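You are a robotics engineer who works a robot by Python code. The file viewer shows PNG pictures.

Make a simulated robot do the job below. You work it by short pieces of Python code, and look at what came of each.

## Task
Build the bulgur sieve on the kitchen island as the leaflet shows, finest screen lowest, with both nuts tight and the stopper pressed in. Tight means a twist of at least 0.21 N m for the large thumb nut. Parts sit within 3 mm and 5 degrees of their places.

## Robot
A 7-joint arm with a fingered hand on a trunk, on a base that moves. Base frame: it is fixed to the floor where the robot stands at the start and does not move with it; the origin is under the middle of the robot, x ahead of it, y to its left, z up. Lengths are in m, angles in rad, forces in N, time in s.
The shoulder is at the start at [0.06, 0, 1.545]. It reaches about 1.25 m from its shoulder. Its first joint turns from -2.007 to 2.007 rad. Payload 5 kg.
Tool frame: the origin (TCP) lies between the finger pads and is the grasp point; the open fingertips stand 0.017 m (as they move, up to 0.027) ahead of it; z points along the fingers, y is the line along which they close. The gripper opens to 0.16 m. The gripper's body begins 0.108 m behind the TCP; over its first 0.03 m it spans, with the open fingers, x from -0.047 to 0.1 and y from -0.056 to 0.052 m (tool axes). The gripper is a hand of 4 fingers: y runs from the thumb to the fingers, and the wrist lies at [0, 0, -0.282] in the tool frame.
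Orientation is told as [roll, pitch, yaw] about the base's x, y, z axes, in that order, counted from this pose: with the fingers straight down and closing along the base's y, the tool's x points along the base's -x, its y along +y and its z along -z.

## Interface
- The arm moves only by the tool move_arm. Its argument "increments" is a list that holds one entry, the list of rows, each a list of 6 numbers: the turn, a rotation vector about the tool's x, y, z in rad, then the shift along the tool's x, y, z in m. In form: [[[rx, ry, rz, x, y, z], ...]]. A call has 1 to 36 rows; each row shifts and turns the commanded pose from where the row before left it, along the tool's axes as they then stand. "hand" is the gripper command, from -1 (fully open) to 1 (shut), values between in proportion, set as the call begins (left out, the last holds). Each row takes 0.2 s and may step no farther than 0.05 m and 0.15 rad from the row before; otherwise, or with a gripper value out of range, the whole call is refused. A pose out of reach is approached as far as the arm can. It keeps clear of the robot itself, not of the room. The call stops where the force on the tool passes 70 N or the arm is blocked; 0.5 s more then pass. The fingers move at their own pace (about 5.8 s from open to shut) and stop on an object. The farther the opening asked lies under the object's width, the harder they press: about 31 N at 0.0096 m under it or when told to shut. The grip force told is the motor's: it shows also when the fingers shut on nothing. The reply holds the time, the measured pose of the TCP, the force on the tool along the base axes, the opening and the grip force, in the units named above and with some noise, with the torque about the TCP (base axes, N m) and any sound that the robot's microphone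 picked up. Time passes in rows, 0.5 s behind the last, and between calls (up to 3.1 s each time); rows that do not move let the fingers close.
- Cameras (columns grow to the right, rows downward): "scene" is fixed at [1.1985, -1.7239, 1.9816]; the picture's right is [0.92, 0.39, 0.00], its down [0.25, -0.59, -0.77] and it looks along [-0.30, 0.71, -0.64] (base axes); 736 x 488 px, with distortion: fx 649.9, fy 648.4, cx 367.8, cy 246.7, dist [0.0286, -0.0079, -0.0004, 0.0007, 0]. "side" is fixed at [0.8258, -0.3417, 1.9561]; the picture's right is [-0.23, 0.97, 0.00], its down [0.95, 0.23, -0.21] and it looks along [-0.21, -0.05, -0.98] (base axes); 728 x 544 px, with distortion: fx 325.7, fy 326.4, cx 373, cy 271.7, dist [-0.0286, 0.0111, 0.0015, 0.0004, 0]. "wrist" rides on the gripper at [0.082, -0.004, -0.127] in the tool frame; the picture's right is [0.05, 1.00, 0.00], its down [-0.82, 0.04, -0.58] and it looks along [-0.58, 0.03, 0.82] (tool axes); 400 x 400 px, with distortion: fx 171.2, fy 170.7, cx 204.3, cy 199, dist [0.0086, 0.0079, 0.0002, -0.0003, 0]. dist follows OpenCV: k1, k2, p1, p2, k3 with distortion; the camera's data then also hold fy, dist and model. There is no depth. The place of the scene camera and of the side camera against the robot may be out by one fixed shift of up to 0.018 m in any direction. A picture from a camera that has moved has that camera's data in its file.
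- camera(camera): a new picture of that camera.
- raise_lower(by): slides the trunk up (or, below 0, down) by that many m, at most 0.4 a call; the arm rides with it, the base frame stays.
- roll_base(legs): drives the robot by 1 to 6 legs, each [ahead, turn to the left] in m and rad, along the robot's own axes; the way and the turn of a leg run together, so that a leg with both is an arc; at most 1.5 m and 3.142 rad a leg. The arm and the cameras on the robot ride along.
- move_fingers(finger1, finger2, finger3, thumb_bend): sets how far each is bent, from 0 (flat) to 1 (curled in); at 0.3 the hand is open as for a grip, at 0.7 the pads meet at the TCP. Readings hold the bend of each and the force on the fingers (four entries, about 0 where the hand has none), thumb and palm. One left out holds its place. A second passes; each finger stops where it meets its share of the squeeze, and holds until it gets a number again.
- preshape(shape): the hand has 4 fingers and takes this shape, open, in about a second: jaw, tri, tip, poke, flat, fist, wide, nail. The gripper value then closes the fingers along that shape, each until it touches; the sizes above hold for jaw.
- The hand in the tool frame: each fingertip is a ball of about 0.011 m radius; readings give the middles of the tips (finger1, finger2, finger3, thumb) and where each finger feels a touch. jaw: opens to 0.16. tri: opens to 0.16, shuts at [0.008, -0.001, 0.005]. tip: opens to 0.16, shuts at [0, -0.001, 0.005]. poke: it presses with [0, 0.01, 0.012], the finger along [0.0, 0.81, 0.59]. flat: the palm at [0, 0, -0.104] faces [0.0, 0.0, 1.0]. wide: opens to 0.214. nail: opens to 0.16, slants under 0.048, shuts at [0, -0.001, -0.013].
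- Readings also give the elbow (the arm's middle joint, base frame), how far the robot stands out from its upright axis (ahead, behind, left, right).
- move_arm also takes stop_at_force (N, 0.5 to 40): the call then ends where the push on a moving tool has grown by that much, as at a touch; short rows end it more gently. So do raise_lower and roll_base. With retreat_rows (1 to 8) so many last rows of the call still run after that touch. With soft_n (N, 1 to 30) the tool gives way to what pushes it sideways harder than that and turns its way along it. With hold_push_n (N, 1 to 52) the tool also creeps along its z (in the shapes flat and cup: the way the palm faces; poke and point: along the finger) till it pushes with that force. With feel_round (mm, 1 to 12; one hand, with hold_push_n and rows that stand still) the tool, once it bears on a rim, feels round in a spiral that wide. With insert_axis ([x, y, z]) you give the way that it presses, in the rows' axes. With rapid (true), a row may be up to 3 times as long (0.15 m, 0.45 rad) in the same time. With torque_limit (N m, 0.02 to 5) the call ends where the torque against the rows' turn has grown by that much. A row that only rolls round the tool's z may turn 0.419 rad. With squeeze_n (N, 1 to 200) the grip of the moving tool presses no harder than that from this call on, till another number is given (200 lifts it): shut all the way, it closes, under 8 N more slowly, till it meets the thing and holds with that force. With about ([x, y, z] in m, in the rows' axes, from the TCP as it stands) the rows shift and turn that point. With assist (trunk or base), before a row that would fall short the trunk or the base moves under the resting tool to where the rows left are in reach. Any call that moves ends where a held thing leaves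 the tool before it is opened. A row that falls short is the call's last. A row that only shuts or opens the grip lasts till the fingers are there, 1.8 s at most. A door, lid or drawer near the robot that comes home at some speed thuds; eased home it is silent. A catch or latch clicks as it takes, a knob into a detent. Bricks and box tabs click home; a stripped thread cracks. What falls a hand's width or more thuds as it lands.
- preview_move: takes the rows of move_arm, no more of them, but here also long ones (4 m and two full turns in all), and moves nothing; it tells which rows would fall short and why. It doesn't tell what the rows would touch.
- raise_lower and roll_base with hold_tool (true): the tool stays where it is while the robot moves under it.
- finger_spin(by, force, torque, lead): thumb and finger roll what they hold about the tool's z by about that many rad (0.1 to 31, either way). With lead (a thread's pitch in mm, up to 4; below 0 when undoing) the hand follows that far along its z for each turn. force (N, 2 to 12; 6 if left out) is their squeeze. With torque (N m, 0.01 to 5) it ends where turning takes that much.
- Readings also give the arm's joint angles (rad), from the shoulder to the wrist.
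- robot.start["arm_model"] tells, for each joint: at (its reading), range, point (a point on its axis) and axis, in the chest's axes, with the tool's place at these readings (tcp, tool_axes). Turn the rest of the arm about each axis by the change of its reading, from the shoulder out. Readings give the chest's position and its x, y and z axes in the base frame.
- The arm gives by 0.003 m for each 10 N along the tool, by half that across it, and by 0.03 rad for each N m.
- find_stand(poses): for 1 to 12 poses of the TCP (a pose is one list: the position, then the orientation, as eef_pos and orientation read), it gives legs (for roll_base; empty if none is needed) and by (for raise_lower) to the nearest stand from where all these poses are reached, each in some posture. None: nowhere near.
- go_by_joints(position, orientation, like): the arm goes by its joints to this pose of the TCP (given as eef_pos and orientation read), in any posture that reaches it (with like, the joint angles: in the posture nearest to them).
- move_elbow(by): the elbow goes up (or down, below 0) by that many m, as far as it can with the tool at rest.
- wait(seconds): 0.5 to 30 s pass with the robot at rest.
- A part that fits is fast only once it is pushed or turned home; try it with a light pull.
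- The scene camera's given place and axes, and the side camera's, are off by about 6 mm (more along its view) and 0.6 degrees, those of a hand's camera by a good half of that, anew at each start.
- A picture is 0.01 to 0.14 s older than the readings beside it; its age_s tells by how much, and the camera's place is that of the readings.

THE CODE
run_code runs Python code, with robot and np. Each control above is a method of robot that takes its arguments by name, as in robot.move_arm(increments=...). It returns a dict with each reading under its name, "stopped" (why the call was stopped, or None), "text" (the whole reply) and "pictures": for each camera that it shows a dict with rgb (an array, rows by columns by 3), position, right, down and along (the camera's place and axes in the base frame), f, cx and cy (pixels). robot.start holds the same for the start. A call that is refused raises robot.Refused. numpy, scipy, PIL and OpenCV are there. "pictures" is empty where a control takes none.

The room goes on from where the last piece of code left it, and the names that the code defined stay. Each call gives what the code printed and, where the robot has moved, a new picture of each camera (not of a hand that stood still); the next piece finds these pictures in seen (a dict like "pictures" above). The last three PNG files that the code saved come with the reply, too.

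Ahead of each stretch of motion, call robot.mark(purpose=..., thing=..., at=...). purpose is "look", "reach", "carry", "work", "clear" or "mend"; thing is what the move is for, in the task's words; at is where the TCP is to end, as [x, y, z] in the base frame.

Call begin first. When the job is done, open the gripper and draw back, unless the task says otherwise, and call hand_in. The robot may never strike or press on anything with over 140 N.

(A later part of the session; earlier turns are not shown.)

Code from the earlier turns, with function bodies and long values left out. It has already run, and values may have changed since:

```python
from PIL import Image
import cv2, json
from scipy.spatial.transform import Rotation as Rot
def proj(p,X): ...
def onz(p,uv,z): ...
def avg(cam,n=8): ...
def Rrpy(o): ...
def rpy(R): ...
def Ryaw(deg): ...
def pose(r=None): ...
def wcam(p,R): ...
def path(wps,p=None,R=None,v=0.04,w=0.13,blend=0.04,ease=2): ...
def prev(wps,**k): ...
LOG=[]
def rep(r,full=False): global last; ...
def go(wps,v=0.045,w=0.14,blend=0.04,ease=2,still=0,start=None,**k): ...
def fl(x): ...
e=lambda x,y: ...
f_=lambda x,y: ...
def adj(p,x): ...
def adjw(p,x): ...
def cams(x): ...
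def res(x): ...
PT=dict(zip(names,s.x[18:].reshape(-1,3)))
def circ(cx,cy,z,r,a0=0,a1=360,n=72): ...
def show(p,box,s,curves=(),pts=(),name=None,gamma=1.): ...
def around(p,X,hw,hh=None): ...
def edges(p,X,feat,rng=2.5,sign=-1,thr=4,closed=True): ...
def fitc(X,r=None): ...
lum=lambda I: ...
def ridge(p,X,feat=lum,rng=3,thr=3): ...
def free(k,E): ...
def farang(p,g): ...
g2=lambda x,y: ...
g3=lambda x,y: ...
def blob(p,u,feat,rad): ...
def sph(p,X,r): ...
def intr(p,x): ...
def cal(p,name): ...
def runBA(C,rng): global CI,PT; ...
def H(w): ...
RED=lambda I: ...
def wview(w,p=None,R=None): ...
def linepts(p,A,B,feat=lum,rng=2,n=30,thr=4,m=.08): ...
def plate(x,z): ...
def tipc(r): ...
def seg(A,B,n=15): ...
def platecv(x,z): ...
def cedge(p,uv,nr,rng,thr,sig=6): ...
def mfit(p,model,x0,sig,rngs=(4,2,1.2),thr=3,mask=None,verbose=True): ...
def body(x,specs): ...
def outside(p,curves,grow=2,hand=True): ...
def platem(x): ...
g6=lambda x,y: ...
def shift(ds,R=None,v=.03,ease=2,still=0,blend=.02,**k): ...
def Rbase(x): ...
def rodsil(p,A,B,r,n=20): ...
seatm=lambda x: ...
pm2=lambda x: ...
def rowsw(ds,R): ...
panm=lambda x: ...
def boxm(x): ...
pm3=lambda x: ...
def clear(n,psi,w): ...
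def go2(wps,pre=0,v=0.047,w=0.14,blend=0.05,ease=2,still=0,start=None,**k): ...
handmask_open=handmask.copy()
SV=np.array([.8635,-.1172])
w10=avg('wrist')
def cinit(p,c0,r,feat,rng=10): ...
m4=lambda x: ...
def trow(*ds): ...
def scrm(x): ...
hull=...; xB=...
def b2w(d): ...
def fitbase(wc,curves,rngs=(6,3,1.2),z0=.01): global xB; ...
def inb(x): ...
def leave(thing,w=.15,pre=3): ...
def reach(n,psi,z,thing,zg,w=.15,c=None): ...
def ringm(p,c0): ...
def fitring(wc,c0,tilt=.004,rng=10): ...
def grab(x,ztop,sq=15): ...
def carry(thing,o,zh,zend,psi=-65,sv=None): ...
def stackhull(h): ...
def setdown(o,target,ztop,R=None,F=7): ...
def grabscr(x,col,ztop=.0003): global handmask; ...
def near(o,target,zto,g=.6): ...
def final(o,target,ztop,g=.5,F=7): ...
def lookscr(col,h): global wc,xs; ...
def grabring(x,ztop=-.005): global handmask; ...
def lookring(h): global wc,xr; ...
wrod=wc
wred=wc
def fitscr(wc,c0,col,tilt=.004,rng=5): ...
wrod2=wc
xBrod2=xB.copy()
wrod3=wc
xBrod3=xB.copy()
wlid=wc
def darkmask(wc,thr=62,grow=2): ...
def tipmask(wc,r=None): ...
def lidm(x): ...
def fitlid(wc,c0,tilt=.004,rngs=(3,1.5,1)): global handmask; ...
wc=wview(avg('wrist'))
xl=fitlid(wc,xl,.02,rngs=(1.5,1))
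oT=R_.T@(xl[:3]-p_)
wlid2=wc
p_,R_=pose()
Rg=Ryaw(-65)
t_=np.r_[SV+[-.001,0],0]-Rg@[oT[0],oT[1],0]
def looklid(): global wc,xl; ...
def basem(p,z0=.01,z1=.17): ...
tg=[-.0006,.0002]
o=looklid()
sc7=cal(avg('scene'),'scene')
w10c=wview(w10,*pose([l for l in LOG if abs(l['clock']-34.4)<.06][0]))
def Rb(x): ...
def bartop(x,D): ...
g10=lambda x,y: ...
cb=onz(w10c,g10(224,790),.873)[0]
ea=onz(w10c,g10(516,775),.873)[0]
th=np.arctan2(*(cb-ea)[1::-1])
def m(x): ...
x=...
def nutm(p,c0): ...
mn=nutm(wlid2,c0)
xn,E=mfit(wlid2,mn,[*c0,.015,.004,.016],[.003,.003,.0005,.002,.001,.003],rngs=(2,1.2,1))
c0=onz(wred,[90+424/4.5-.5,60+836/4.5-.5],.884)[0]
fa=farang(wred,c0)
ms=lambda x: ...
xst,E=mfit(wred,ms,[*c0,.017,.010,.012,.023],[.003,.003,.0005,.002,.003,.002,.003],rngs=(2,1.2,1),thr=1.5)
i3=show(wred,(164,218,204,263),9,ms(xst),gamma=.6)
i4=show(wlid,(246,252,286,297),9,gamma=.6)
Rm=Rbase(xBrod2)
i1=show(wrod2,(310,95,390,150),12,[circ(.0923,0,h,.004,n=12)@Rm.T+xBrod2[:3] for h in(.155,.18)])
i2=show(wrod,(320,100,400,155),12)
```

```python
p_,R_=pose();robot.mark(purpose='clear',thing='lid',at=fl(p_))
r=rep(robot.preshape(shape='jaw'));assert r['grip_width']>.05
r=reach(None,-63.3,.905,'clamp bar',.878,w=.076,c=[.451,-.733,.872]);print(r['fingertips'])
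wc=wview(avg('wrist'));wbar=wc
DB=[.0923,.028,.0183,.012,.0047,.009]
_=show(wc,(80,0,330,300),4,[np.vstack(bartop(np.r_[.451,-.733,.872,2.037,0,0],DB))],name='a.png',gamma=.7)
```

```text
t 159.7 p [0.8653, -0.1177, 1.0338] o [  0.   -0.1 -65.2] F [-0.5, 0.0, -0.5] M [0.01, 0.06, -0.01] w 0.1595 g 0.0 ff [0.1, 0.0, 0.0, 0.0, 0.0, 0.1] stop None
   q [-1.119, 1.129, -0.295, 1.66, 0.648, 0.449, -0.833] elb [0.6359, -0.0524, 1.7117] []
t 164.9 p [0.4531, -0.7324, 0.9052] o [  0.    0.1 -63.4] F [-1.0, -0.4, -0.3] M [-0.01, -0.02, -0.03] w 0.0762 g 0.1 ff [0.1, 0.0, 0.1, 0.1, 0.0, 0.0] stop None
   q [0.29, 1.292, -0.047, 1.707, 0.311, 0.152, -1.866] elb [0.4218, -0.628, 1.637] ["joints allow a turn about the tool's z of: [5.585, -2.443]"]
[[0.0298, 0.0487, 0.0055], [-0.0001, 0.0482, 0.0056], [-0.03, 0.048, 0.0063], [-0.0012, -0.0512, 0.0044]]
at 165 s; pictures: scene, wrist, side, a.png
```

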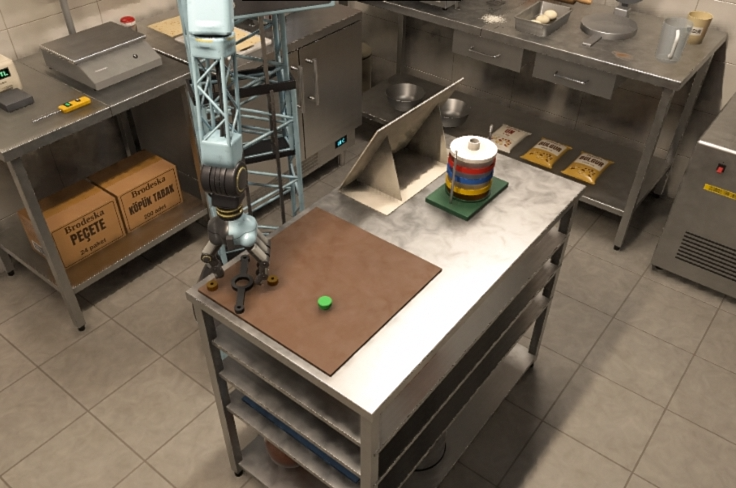

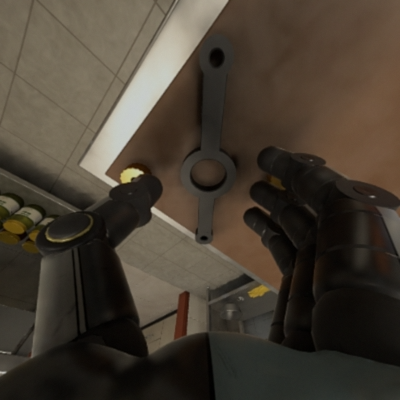

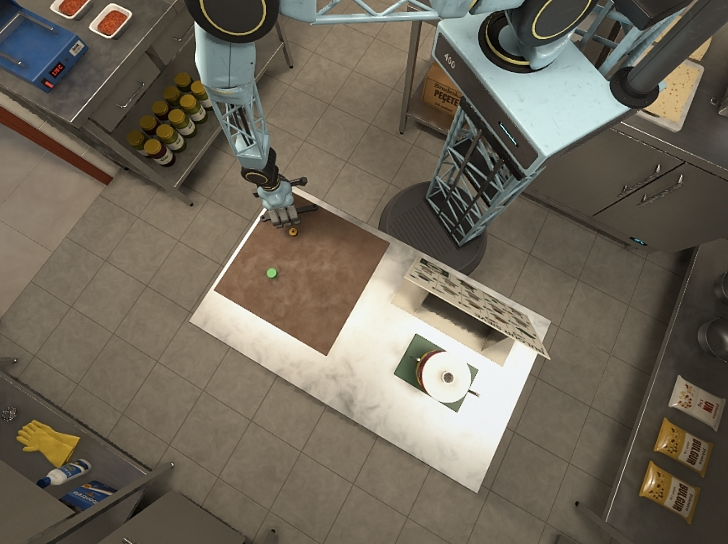

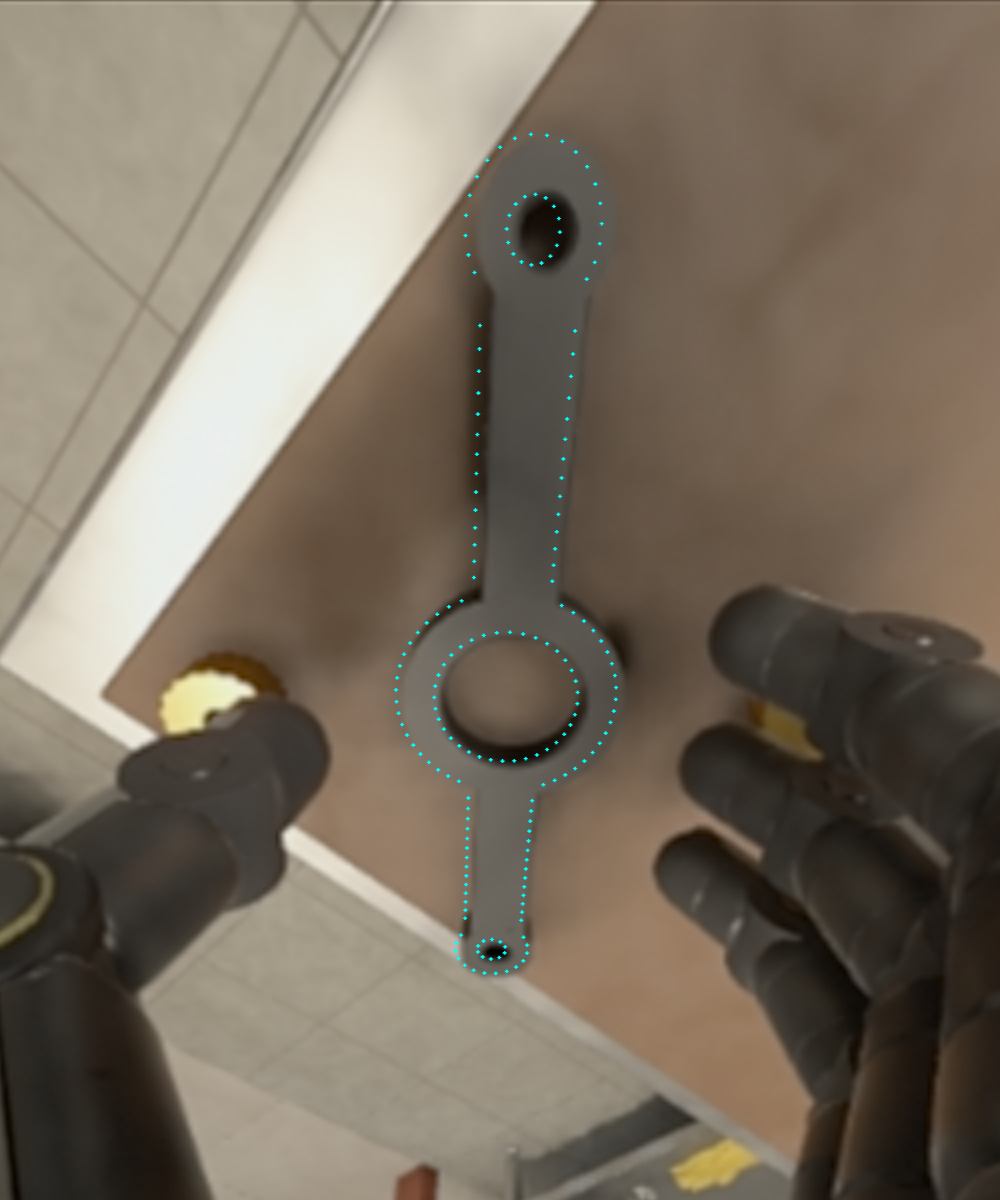

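```python
def greyed(wc,k=3.):
    q=dict(wc);I=wc['rgbf'];Y=I.mean(2,keepdims=True);q['rgbf']=Y+k*(I-Y);return q
x,E=mfit(greyed(wc),lambda x:bartop(np.r_[x[:6]],[.0923,*x[6:]]),[.4522,-.7325,.872,2.03,0,0,*DB[1:]],[.003,.003,.003,.02,.004,.004,.001,.001,.001,.001,.001],rngs=(2,1.2,1),thr=2)
xbar=x[:6];DB=[.0923,*x[6:]];p_,R_=pose();print('in tool',R_.T@(xbar[:3]-p_),np.degrees(xbar[3])-180)
cB=(PT['barA']+PT['barB'])/2
for n in('nut1','nut2'): print(n,R_.T@(PT[n]-cB))
n1=onz(wc,[80+218/4-.5,715/4-.5],.876)[0];print(R_.T@(n1-xbar[:3]),n1)
_=show(wc,(150,20,270,260),5,[np.vstack(bartop(xbar,DB))],name='a.png',gamma=.7)
sc7=cal(avg('scene'),'scene');sd7=cal(avg('side'),'side')
Image.fromarray(np.hstack([show(sc7,around(sc7,[*SV,.97],45,45),7,gamma=.9),show(sd7,around(sd7,[*SV,.97],45,45),7)])).save('b.png')
```

```text
fit [ 0.4529 -0.7323  0.8738  2.0333 -0.0009  0.0011  0.0281  0.0189  0.0119  0.0052  0.0091] sd [0.04 0.05 0.14 0.53 2.3  3.33 0.06 0.06 0.06 0.05 0.05] n 181 / 192 med px 0.2
in tool [ 0.0001 -0.0001  0.0314] -63.503185656231096
nut1 [-0.0078 -0.0735 -0.0023]
nut2 [ 0.0024  0.0758 -0.0024]
[-0.0054 -0.0745 -0.0023] [ 0.3888 -0.7706  0.876 ]
at 165 s; pictures: a.png, b.png
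```

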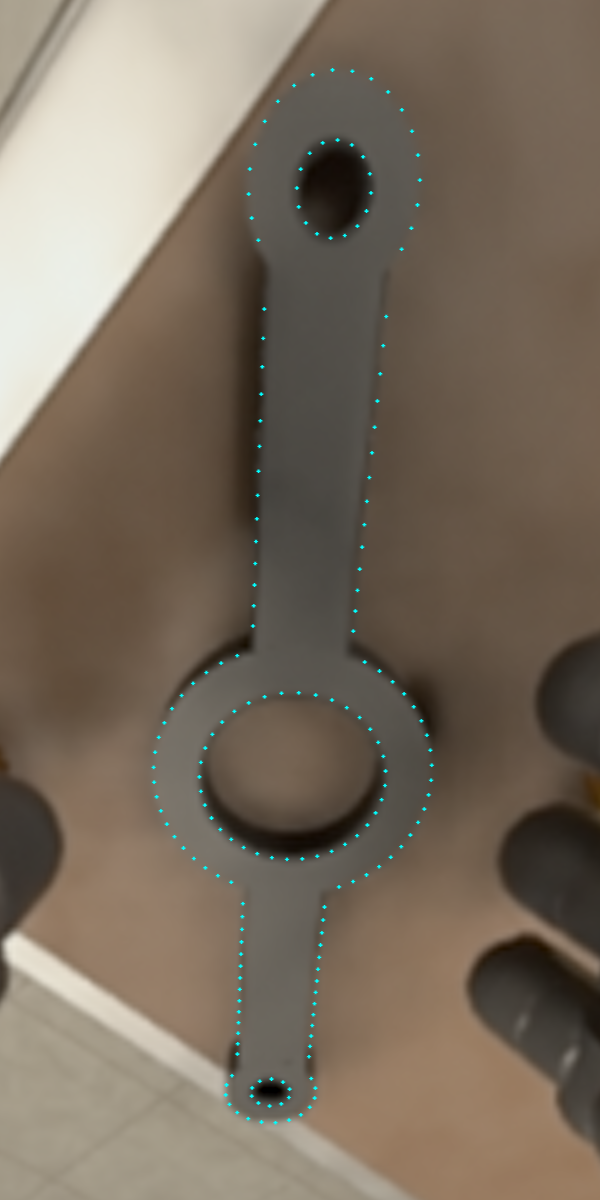

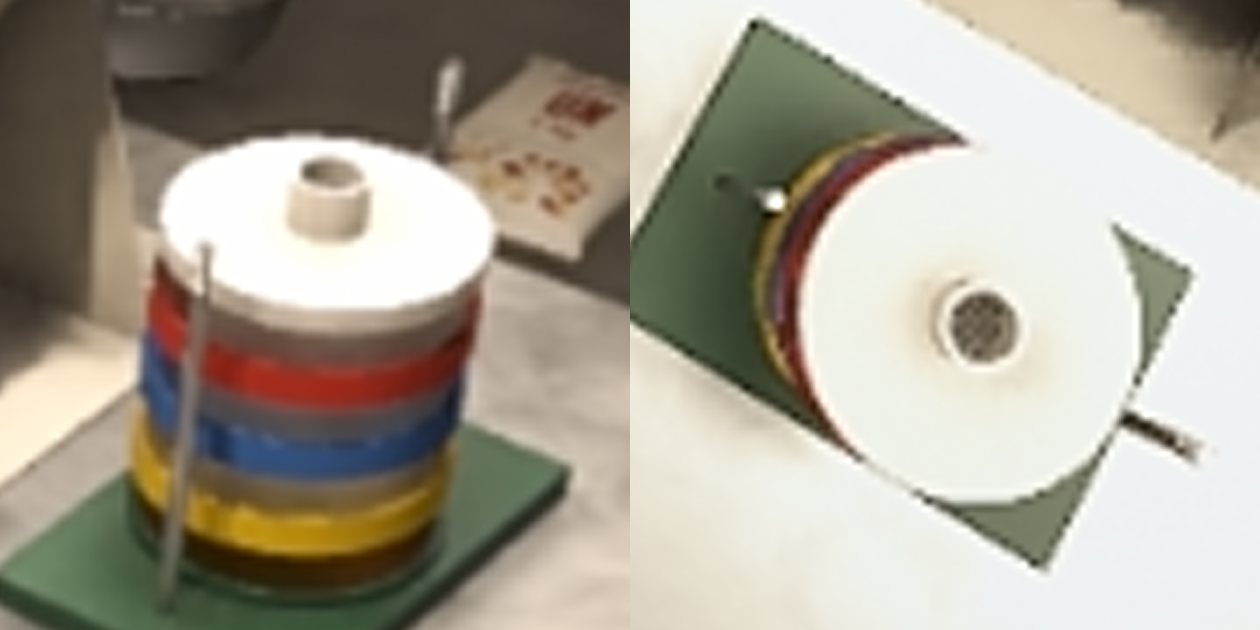

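```python
def fitbar(wc,x0,tilt=.004,mask=None,rngs=(3,1.5,1)):
    x,E=mfit(greyed(wc,2),lambda x:bartop(x,DB),np.r_[x0[:4],0,0],[.004,.004,.004,.02,tilt,tilt],rngs=rngs,thr=2,mask=mask)
    p_,R_=pose();print('in tool',R_.T@(x[:3]-p_),'axis',R_.T@Rb(x)[:,0],'up',R_.T@Rb(x)[:,2]);return x
r=rep(robot.move_arm(increments=[trow([0,.0022,.004],[0,0,.004],[0,0,.004],[0,0,.004])],hand=H(.063)))
wc=wview(avg('wrist'));xbar=fitbar(wc,xbar);p_,R_=pose();o=R_.T@(xbar[:3]-p_)
assert abs(o[1]+.0025)<.003
r=rep(robot.move_arm(increments=[trow([o[0],o[1]+.0025,.003],[0,0,.003],[0,0,.002])+trow([0,0,.0012])*6],stop_at_force=3));print(r['fingertips'])
wc=wview(avg('wrist'));xbar=fitbar(wc,xbar)
```

```text
t 166.1 p [0.4555, -0.7312, 0.8871] o [  0.    0.1 -63.5] F [0.0, 0.4, 0.3] M [-0.02, -0.02, 0.01] w 0.0624 g 0.0 ff [0.0, 0.0, 0.0, 0.0, 0.1, 0.0] stop None
   q [0.288, 1.325, -0.044, 1.677, 0.307, 0.145, -1.857] elb [0.422, -0.6293, 1.6171] ["joints allow a turn about the tool's z of: [5.585, -2.443]"]
fit [ 0.4526 -0.7318  0.8737  2.0311 -0.0013  0.0018] sd [0.03 0.04 0.09 0.5  2.13 3.22] n 172 / 192 med px 0.24
in tool [ 0.0007 -0.0028  0.0134] axis [1.     0.0025 0.0014] up [ 0.0014  0.0022 -1.    ]
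t 167.6 p [0.4548, -0.7318, 0.8784] o [  0.1   0.1 -63.5] F [1.1, 0.2, 1.6] M [0.04, 0.0, 0.01] w 0.0635 g 0.1 ff [0.6, 0.1, 0.1, 0.0, 0.0, 0.0] stop stopped in row 5: the force on the tool changed by as much as was asked; the commanded pose now lies on the row's line, as far along as the tool got
   q [0.29, 1.342, -0.042, 1.663, 0.304, 0.145, -1.855] elb [0.4219, -0.6336, 1.6115] ['touch: [[0.0302, 0.0415, 0.0182], -, -, -]', "joints allow a turn about the tool's z of: [5.585, -2.443]", "stopped in row 5: the force on the tool changed by as much as was asked; the commanded pose now lies on the row's line, as far along as the tool got"]
[[0.0298, 0.0423, 0.0065], [-0.0005, 0.0427, 0.0057], [-0.0302, 0.0413, 0.0061], [0.0004, -0.0442, 0.0039]]
fit [ 0.4515 -0.732   0.8731  2.0323  0.0009  0.0017] sd [0.03 0.04 0.08 0.47 1.99 3.1 ] n 173 / 192 med px 0.24
in tool [ 0.0013 -0.003   0.0053] axis [ 1.      0.0013 -0.0005] up [-0.0005  0.0031 -1.    ]
at 168 s; pictures: scene, wrist, side
```

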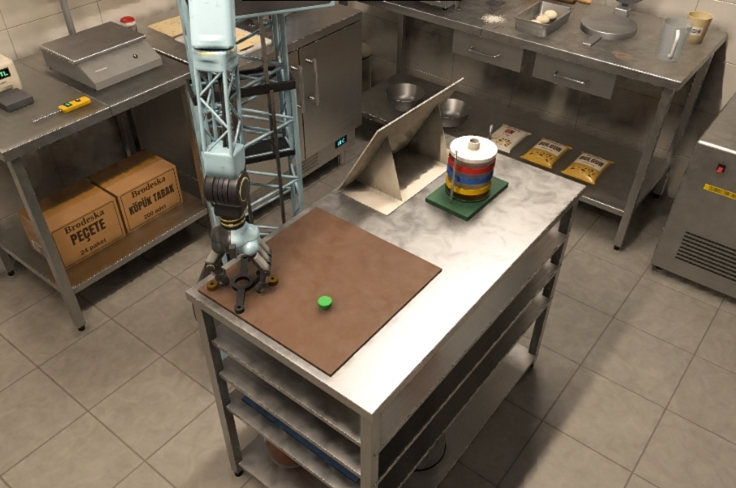

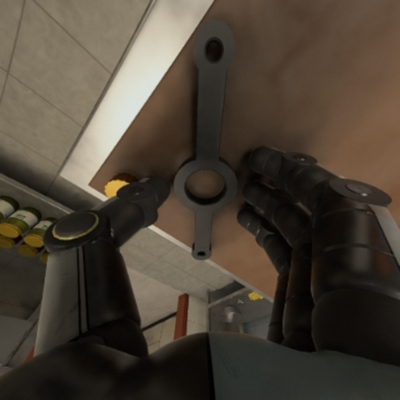

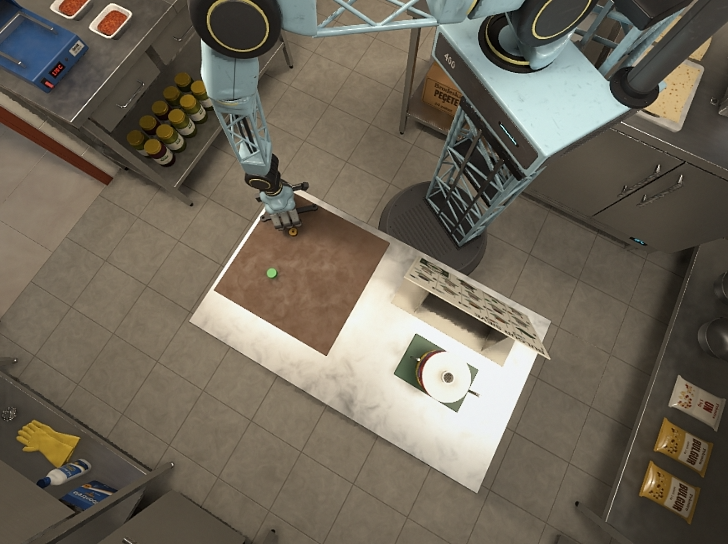

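```python
r=rep(robot.move_arm(increments=[[[0.]*6]*4],hand=1,squeeze_n=10,hold_push_n=3));print(r['fingertips'])
wc=wview(avg('wrist'));xbar=fitbar(wc,xbar,.03)
assert r['finger forces'][4]>3
robot.mark(purpose='carry',thing='clamp bar',at=[.863,-.116,1.037])
p_,R_=pose();oT=R_.T@(xbar[:3]-p_)
r=rep(robot.move_arm(increments=[trow([0,0,-.005],[0,0,-.008],[0,0,-.008],[0,0,-.01])]));print(r['fingertips'])
wc=wview(avg('wrist'));p_,R_=pose();xbar=fitbar(wc,np.r_[p_+R_@oT,xbar[3]],.05)
_=show(wc,(120,0,300,280),4.3,[np.vstack(bartop(xbar,DB))],name='a.png',gamma=.6)
```

```text
t 170.8 p [0.4552, -0.7321, 0.878] o [  0.2   0.1 -63.1] F [0.5, 0.1, 3.3] M [0.09, -0.04, -0.07] w 0.0417 g 10.0 ff [5.3, 3.3, 2.7, 0.0, 7.9, 0.0] stop None
   q [0.291, 1.342, -0.042, 1.66, 0.302, 0.147, -1.857] elb [0.4221, -0.6272, 1.6064] ['mean force: [0.4, -0.14, 2.71]', 'touch: [[0.0267, 0.0146, 0.0108], [0.0011, 0.0291, 0.0099], [-0.0232, 0.0108, 0.0064], [0.0008, -0.0302, 0.0068]]', "joints allow a turn about the tool's z of: [5.585, -2.443]"]
[[0.0297, 0.0203, 0.0061], [0.0, 0.0346, 0.0062], [-0.0297, 0.0172, 0.0066], [0.0, -0.0398, 0.0041]]
fit [ 0.4512 -0.7323  0.8732  2.039   0.0017  0.0049] sd [0.04 0.05 0.09 0.5  3.42 5.89] n 166 / 192 med px 0.26
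in tool [ 0.0016 -0.0037  0.0048] axis [ 1.      0.0006 -0.0027] up [-0.0027  0.0066 -1.    ]
t 172.2 p [0.4544, -0.7328, 0.909] o [  0.1   0.1 -62.9] F [0.5, -0.6, -0.9] M [-0.04, -0.01, 0.01] w 0.0413 g 10.2 ff [3.1, 2.3, 2.8, 0.0, 7.2, 0.1] stop None
   q [0.291, 1.281, -0.042, 1.712, 0.288, 0.154, -1.85] elb [0.4213, -0.6237, 1.6391] ['touch: [[0.0247, 0.0141, 0.0071], [0.0016, 0.0258, 0.0068], [-0.0243, 0.0116, 0.0059], [0.0016, -0.0305, 0.0065]]', "joints allow a turn about the tool's z of: [5.585, -2.443]"]
[[0.0297, 0.0203, 0.0061], [0.0, 0.0346, 0.0062], [-0.0297, 0.0172, 0.0066], [0.0, -0.0398, 0.0041]]
fit [ 0.4504 -0.7328  0.9037  2.0443 -0.0201  0.0167] sd [0.03 0.04 0.08 0.47 3.35 5.86] n 170 / 192 med px 0.2
in tool [ 0.0018 -0.0036  0.0053] axis [ 0.9999 -0.0008  0.0113] up [ 0.0113  0.026  -0.9996]
at 172 s; pictures: scene, wrist, side, a.png
```

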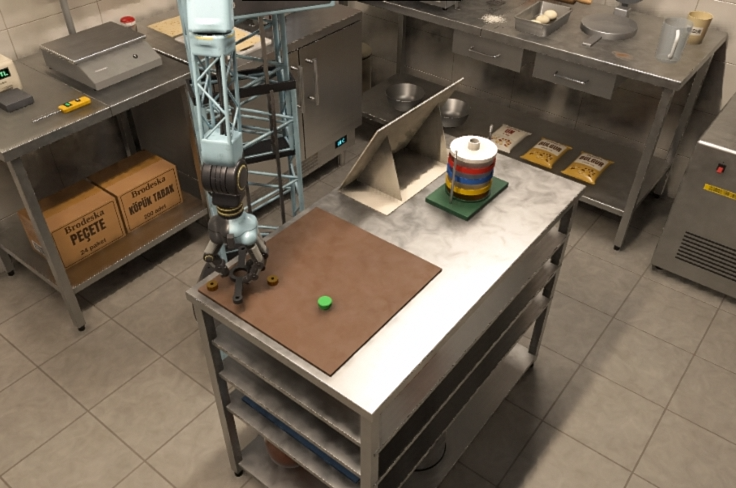

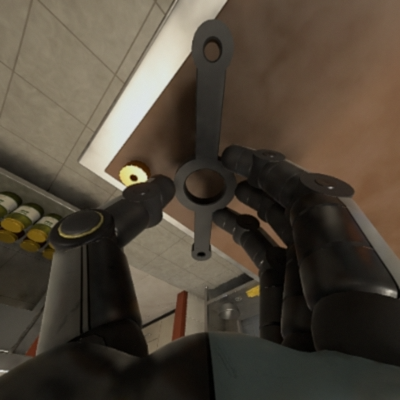

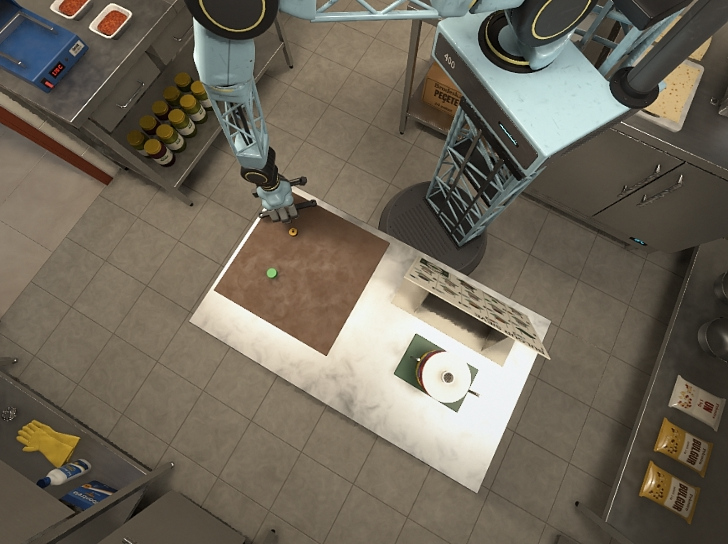

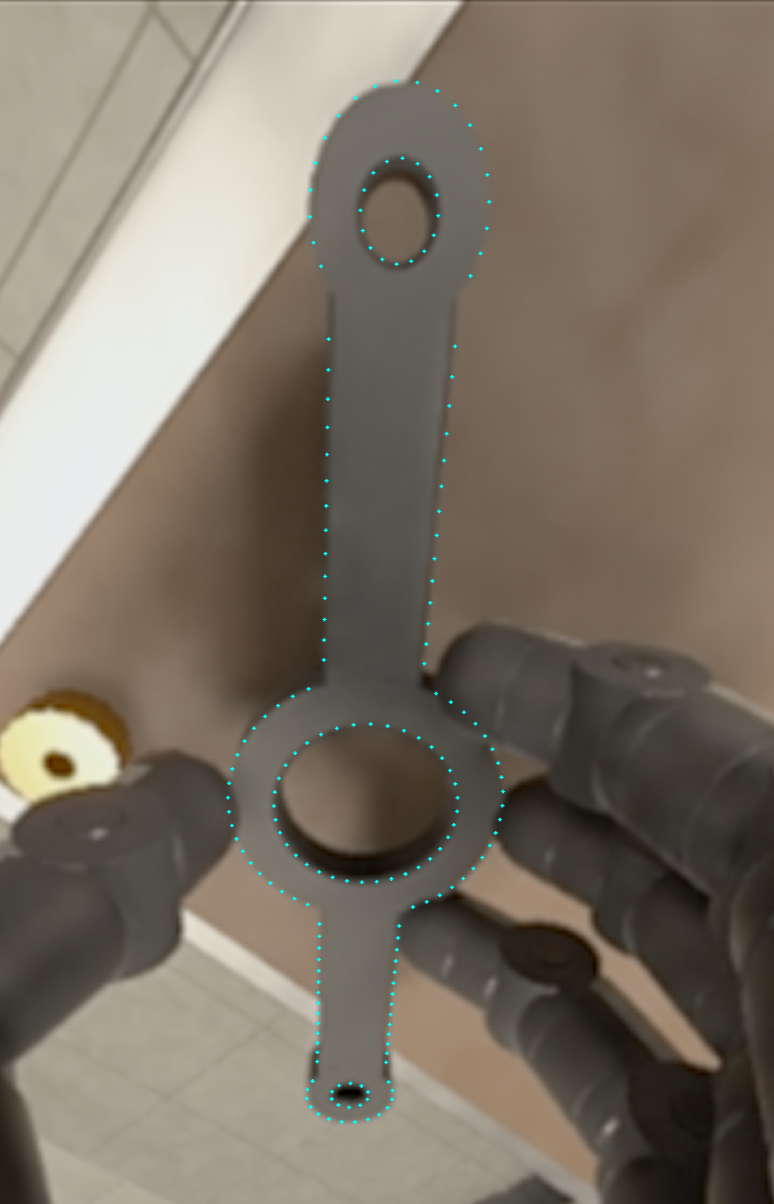

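```python
p_,R_=pose();oT=R_.T@(xbar[:3]-p_);Rg=Ryaw(-106.95);t_=np.r_[.8625,-.1165,0]-Rg@[oT[0],oT[1],0]
r=go2([(p_+[.005,.005,.05],Ryaw(-63)),([.825,-.36,1.12],Rg),([t_[0],t_[1],1.125],Rg),([t_[0],t_[1],1.084],Rg)],ease=3,blend=.035,v=.038)
wc=wview(avg('wrist',12));p_,R_=pose();xbar=fitbar(wc,np.r_[p_+R_@oT,rpy(R_)[2]+np.pi],.05)
handmask=np.zeros((400,400),np.uint8)
cv2.fillPoly(handmask,[np.array([[0,400],[0,360],[34,340],[44,225],[100,195],[125,183],[165,172],[176,185],[160,222],[120,250],[152,338],[260,330],[255,275],[210,215],[222,148],[280,145],[340,165],[400,230],[400,400]])],1)
def barmask(wc,x):
    m=handmask.copy();Rm=Rb(x)
    for cs in ([circ(0,0,0,.028),circ(0,0,-.012,.028)],[circ(s*.0923,0,z,.012) for s in(1,-1) for z in(0,-.012)]):
        cv2.fillConvexPoly(m,cv2.convexHull(proj(wc,np.vstack(cs)@Rm.T+x[:3]).round().astype(np.int32)),1)
    return m
hm_bar=handmask.copy()
def lookbar():
    global wc,xbar,handmask,xl
    wc=wview(avg('wrist',12));p_,R_=pose();xbar=fitbar(wc,np.r_[p_+R_@oT,rpy(R_)[2]+np.pi],.05)
    handmask=hm_bar;handmask=barmask(wc,xbar);fitbase(wc,stackhull(.148))
    xl,E=mfit(wc,lambda x:body(x,[(.068,0,0,360,120)]),[*(xB[:3]+Rbase(xB)@[0,0,.1465]),*xB[4:6]],[.003]*3+[.002,.002],rngs=(2.5,1.2),mask=outside(wc,[],grow=1))
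    o=Rbase(xB).T@(xbar[:3]-xB[:3]);print('bar in base',o,'yaw',xbar[3]-xB[3],'lid in base',Rbase(xB).T@(xl[:3]-xB[:3]));return o
o=lookbar()
def rodtops(): return [circ(s*.0923,0,.183,.0033,n=14)@Rbase(xB).T+xB[:3] for s in(1,-1)]
_=show(wc,(120,0,320,280),4.3,[np.vstack(bartop(xbar,DB)),np.vstack(basem(wc)(xB)),np.vstack(rodtops()),circ(*xl[:3],.068)],name='a.png',gamma=.7)
Image.fromarray(np.hstack([show(wc,(190,15,240,95),10,gamma=.6),show(wc,(175,195,225,275),10,gamma=.6)])).save('b.png')
```

```text
t 178.0 p [0.8684, -0.1196, 1.0838] o [  -0.1    0.1 -107. ] F [-0.2, 1.2, -0.6] M [0.01, 0.01, 0.02] w 0.0414 g 10.3 ff [3.4, 2.2, 2.7, 0.0, 7.2, 0.1] stop None
   q [-1.223, 1.082, -0.45, 1.688, 0.803, 0.567, -0.211] elb [0.6151, -0.0171, 1.7407] ['touch: [[0.0242, 0.0143, 0.0063], [0.0024, 0.0258, 0.007], [-0.0241, 0.0119, 0.0077], [0.001, -0.0306, 0.0056]]', "joints allow a turn about the tool's z of: [3.491, -4.189]"]
fit [ 0.8653 -0.1171  1.0785  1.2773  0.0033  0.0081] sd [0.04 0.04 0.08 0.46 2.27 6.26] n 162 / 192 med px 0.2
in tool [ 0.0015 -0.0037  0.0053] axis [ 1.     -0.0037  0.0001] up [ 0.0002  0.0067 -1.    ]
fit [ 0.8653 -0.1171  1.0785  1.2773  0.0033  0.0079] sd [0.04 0.04 0.08 0.47 2.27 6.26] n 162 / 192 med px 0.19
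in tool [ 0.0015 -0.0037  0.0053] axis [ 1.     -0.0037  0.0002] up [ 0.0002  0.0065 -1.    ]
fit [ 0.8625 -0.1146  0.8699  1.274   0.0002 -0.0003  0.115   0.0749  0.0924  0.0039] sd [0.18 0.23 1.04 1.26 4.83 4.95 0.2  0.2  0.2  0.3 ] n 56 / 304 med px 0.09
fit [ 0.8639 -0.1152  1.017   0.0002 -0.0003] sd [0.07 0.07 0.32 1.99 1.96] n 45 / 120 med px 0.09
bar in base [-0.0015 -0.0034  0.2086] yaw 0.0032519892213336288 lid in base [-0.0001 -0.0015  0.1471]
at 178 s; pictures: scene, wrist, side, a.png, b.png
```

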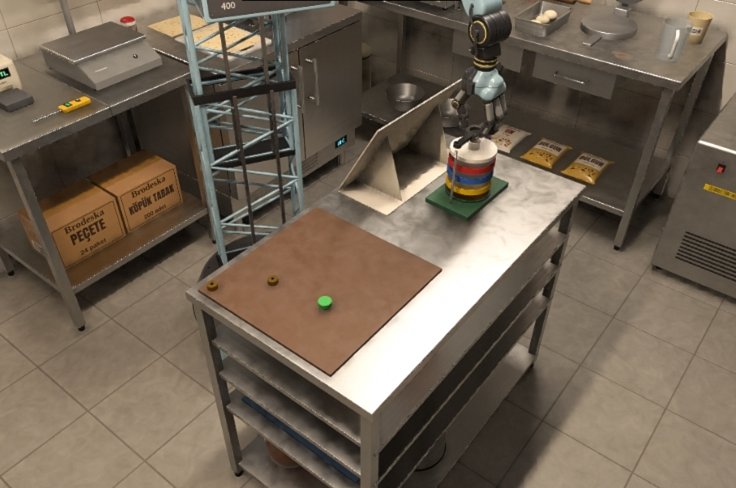

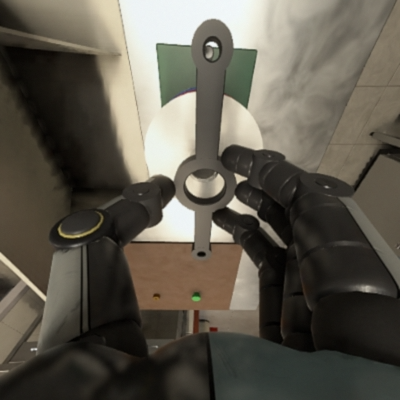

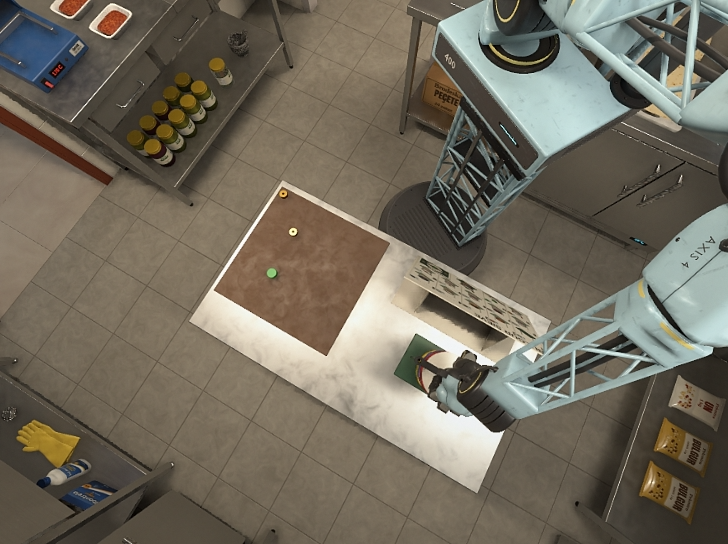

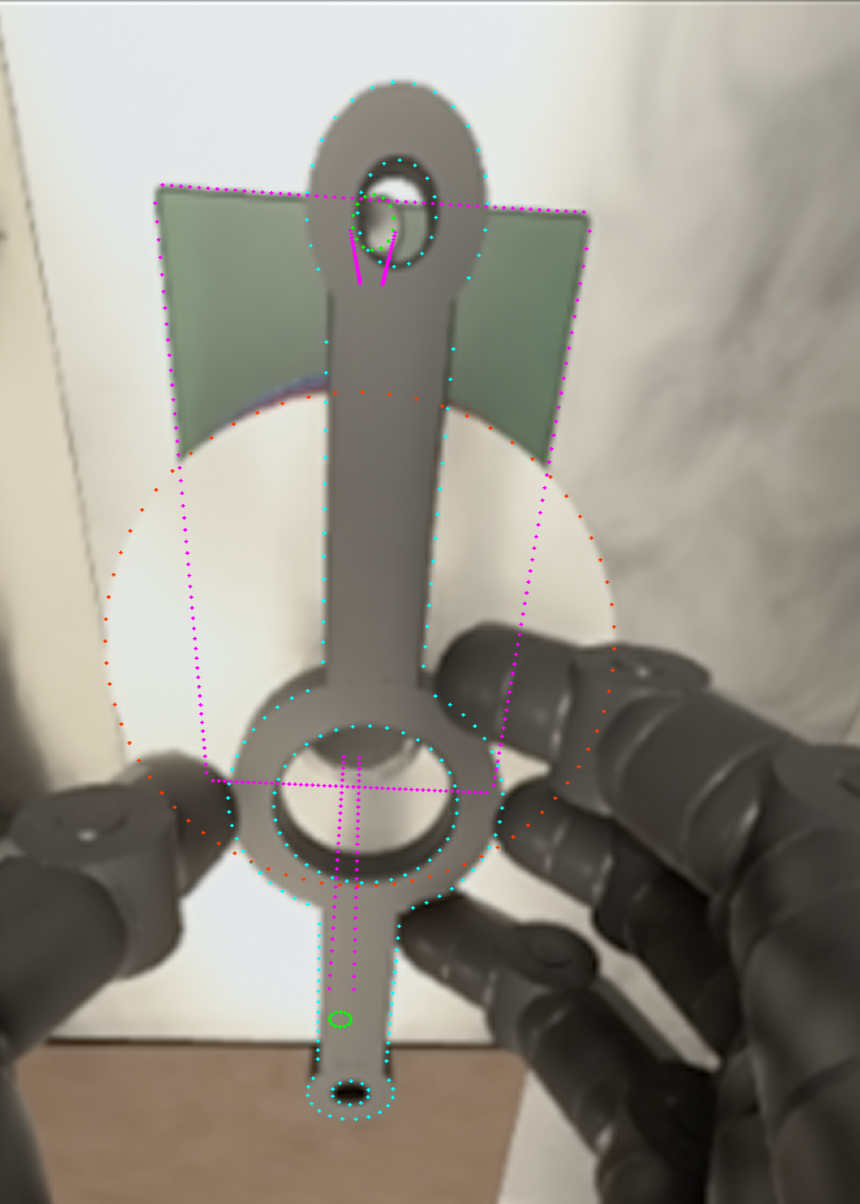

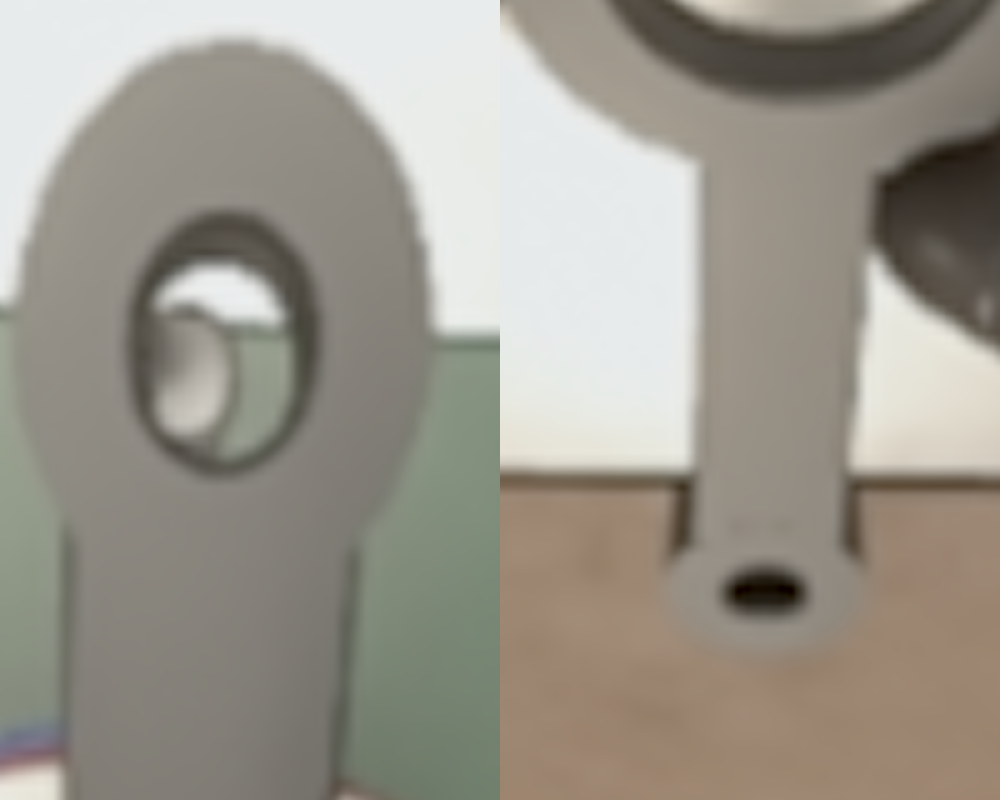

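```python
def rodinhole(wc,xbar,c0=None,zr=None):
    Rm=Rb(xbar);hb=xbar[:3]+Rm@[.0923,0,-.012];zr=zr or xB[2]+.182
    xh,E=mfit(wc,lambda x:[circ(x[0],x[1],hb[2],x[2],n=30)],[hb[0],hb[1],.0052],[.001,.001,.0003],rngs=(1.2,.8),verbose=False)
    uvh=proj(wc,circ(xh[0],xh[1],hb[2],xh[2]-.0009,n=30)).astype(np.float32)
    mk=lambda E:np.array([cv2.pointPolygonTest(uvh,(float(a_),float(b_)),False)>0 for a_,b_ in E])
    c0=hb if c0 is None else c0
    xr_,E=mfit(wc,lambda x:[circ(x[0],x[1],zr,x[2],n=40)],[c0[0],c0[1],.004],[.002,.002,.0002],rngs=(1.5,1,.8),mask=mk,verbose=False)
    d_=np.r_[xr_[:2]-xh[:2],0];print('hole',xh,'rod',xr_,'rod-hole tool',pose()[1].T@d_,'gap',hb[2]-zr-.001)
    return d_,show(wc,(195,25,232,70),14,[circ(xh[0],xh[1],hb[2],xh[2],n=24),circ(xr_[0],xr_[1],zr,xr_[2],n=24)],gamma=.8)
c0=onz(wc,[190+18.3-.5,15+38.3-.5],xB[2]+.182)[0]
d_,i1=rodinhole(wc,xbar,c0);p_,R_=pose();dt=R_.T@d_
assert np.linalg.norm(dt)<.004
r=rep(robot.move_arm(increments=[[[0,0,.003,float(dt[0]),float(dt[1]),.0055],[0,0,0,0,0,.0045]]]))
o=lookbar();d_,i2=rodinhole(wc,xbar)
Image.fromarray(np.hstack([i1,i2])).save('a.png')
sc7=cal(avg('scene'),'scene');sd7=cal(avg('side'),'side');R1=PT['rod1t']
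Image.fromarray(np.hstack([show(sc7,around(sc7,R1,22,22),14,gamma=.8),show(sd7,around(sd7,R1,22,22),14,gamma=.7)])).save('b.png')
```

```text
hole [ 0.8917 -0.0286  0.005 ] rod [ 0.8897 -0.0265  0.0038] rod-hole tool [ 0.0014 -0.0026  0.    ] gap 0.013700220996613166
t 178.9 p [0.8657, -0.1197, 1.0747] o [  -0.1    0.2 -107. ] F [-1.2, 0.6, -2.0] M [-0.03, -0.02, -0.02] w 0.0413 g 10.1 ff [4.0, 2.3, 2.5, 0.1, 7.9, 0.1] stop None
   q [-1.218, 1.093, -0.438, 1.689, 0.808, 0.55, -0.216] elb [0.6173, -0.0174, 1.7362] ['touch: [[0.024, 0.0127, 0.0071], [0.002, 0.0255, 0.0066], [-0.0239, 0.0116, 0.0069], [0.0013, -0.0295, 0.0065]]', "joints allow a turn about the tool's z of: [3.491, -4.189]"]
fit [ 0.8626 -0.1172  1.0694  1.2809  0.0069  0.0111] sd [0.04 0.04 0.08 0.47 2.25 6.18] n 163 / 192 med px 0.21
in tool [ 0.0015 -0.0037  0.0053] axis [ 1.     -0.0073 -0.0004] up [-0.0004  0.0107 -0.9999]
fit [ 0.8634 -0.1156  0.8712  1.273  -0.0001 -0.0004  0.115   0.0749  0.0924  0.0039] sd [0.19 0.23 1.01 1.24 4.85 4.95 0.2  0.2  0.2  0.3 ] n 55 / 304 med px 0.1
fit [ 0.8648 -0.1164  1.0179  0.0002 -0.0006] sd [0.06 0.06 0.27 1.95 1.95] n 46 / 120 med px 0.11
bar in base [-0.0018  0.0002  0.1983] yaw 0.007916765513752422 lid in base [-0.0004 -0.0017  0.1467]
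hole [ 0.8888 -0.0287  0.0049] rod [ 0.889  -0.0286  0.0039] rod-hole tool [0.0001 0.0002 0.    ] gap 0.003570503561392103
at 179 s; pictures: scene, wrist, side, a.png, b.png
```

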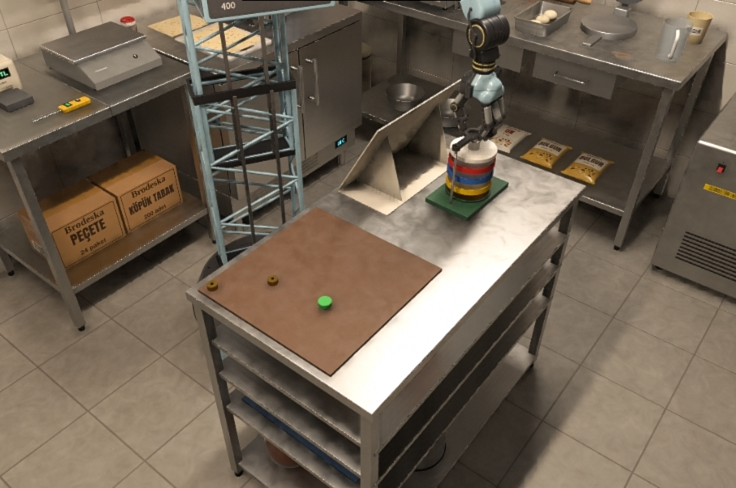

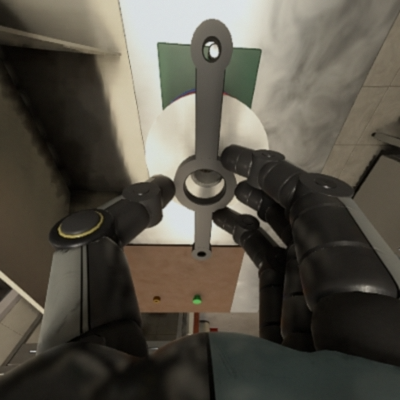

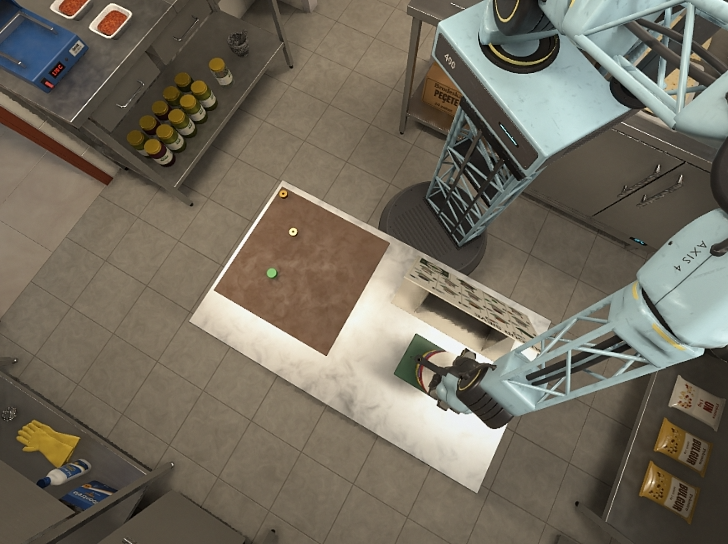

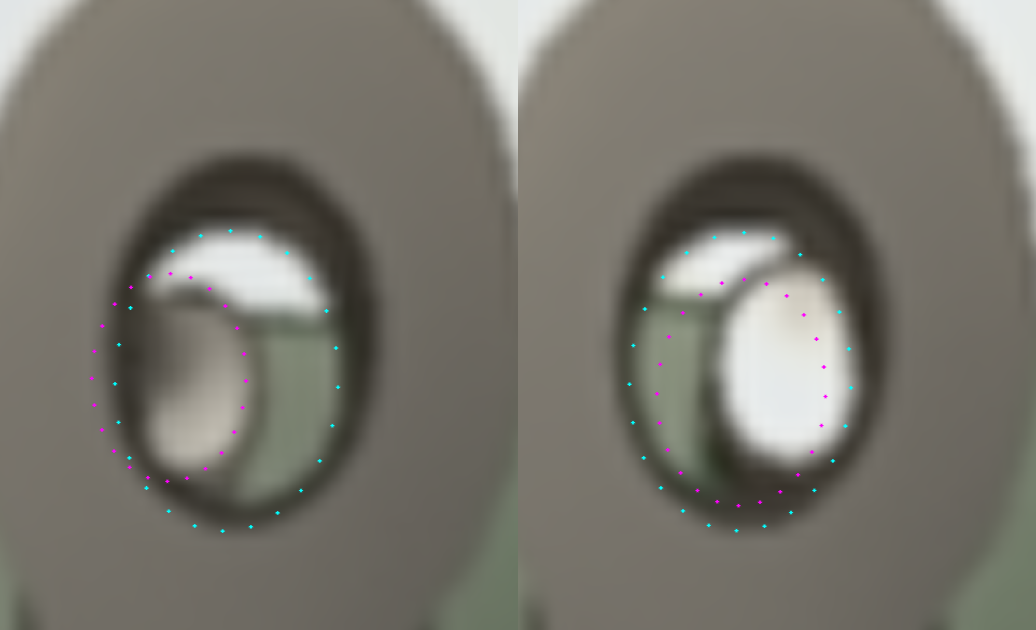

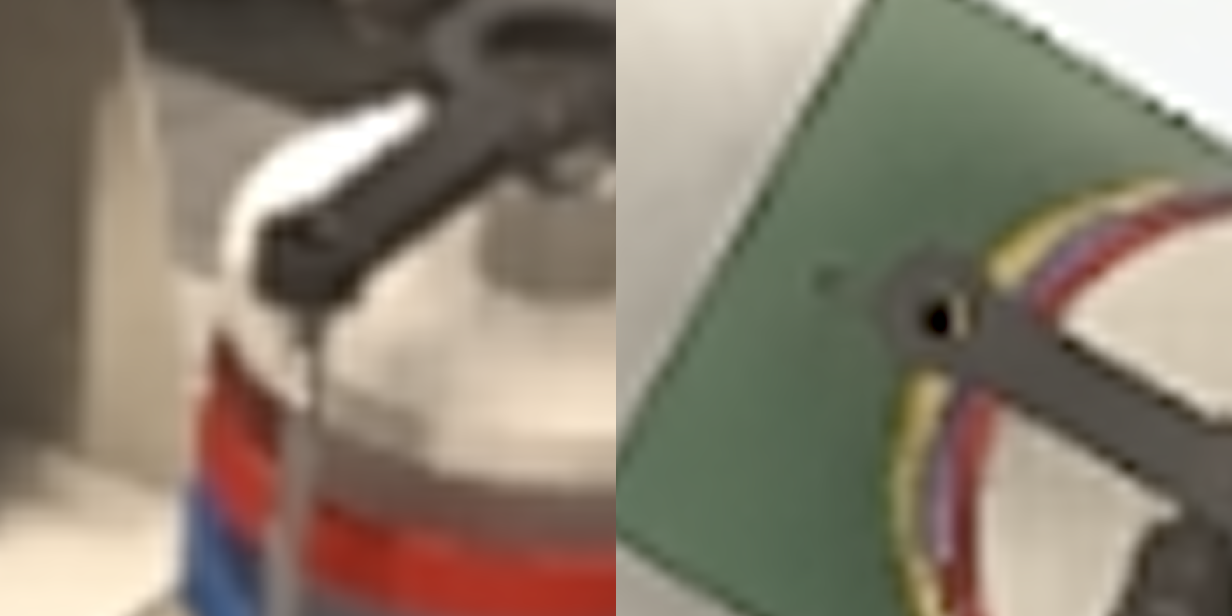

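```python
r=rep(robot.move_arm(increments=[[[0,0,.008,.0011,.0014,.001]]]))
o=lookbar();d_,i2=rodinhole(wc,xbar)
sd7=cal(avg('side'),'side')
Image.fromarray(np.hstack([i2,show(sd7,around(sd7,R1,22,22.5),14,gamma=.6)[:630] if False else cv2.resize(show(sd7,around(sd7,R1,15,15),21,gamma=.6),(630,630))])).save('a.png')
```

```text
t 179.5 p [0.8675, -0.1169, 1.0732] o [  -0.1    0.  -107.3] F [0.4, 0.1, -2.2] M [0.01, -0.03, 0.01] w 0.0413 g 10.0 ff [4.1, 2.3, 2.5, 0.1, 7.9, 0.0] stop None
   q [-1.222, 1.098, -0.442, 1.682, 0.81, 0.555, -0.204] elb [0.6201, -0.017, 1.7324] ['touch: [[0.0242, 0.0128, 0.0068], [0.0021, 0.0266, 0.0072], [-0.0236, 0.012, 0.007], [0.0013, -0.0304, 0.0068]]', "joints allow a turn about the tool's z of: [3.491, -4.189]"]
fit [ 0.8644 -0.1143  1.0679  1.2752  0.0023  0.008 ] sd [0.04 0.04 0.08 0.48 2.27 6.24] n 163 / 192 med px 0.2
in tool [ 0.0015 -0.0038  0.0053] axis [ 1.     -0.0067  0.0001] up [ 0.0002  0.0063 -1.    ]
fit [ 0.863  -0.1146  0.8702  1.2782  0.0005 -0.0002  0.115   0.0749  0.0924  0.0039] sd [0.18 0.23 1.   1.22 4.81 4.94 0.2  0.2  0.2  0.3 ] n 57 / 304 med px 0.1
fit [ 0.8643 -0.115   1.0172  0.0004  0.0001] sd [0.06 0.06 0.24 1.91 1.94] n 46 / 120 med px 0.09
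bar in base [ 0.0007 -0.0013  0.1978] yaw -0.0029165585099804048 lid in base [ 0.0001 -0.0014  0.147 ]
hole [ 0.8909 -0.0261  0.0051] rod [ 0.8908 -0.0262  0.0035] rod-hole tool [-0.0001 -0.      0.    ] gap 0.002747194674174281
at 180 s; pictures: scene, wrist, side, a.png
```

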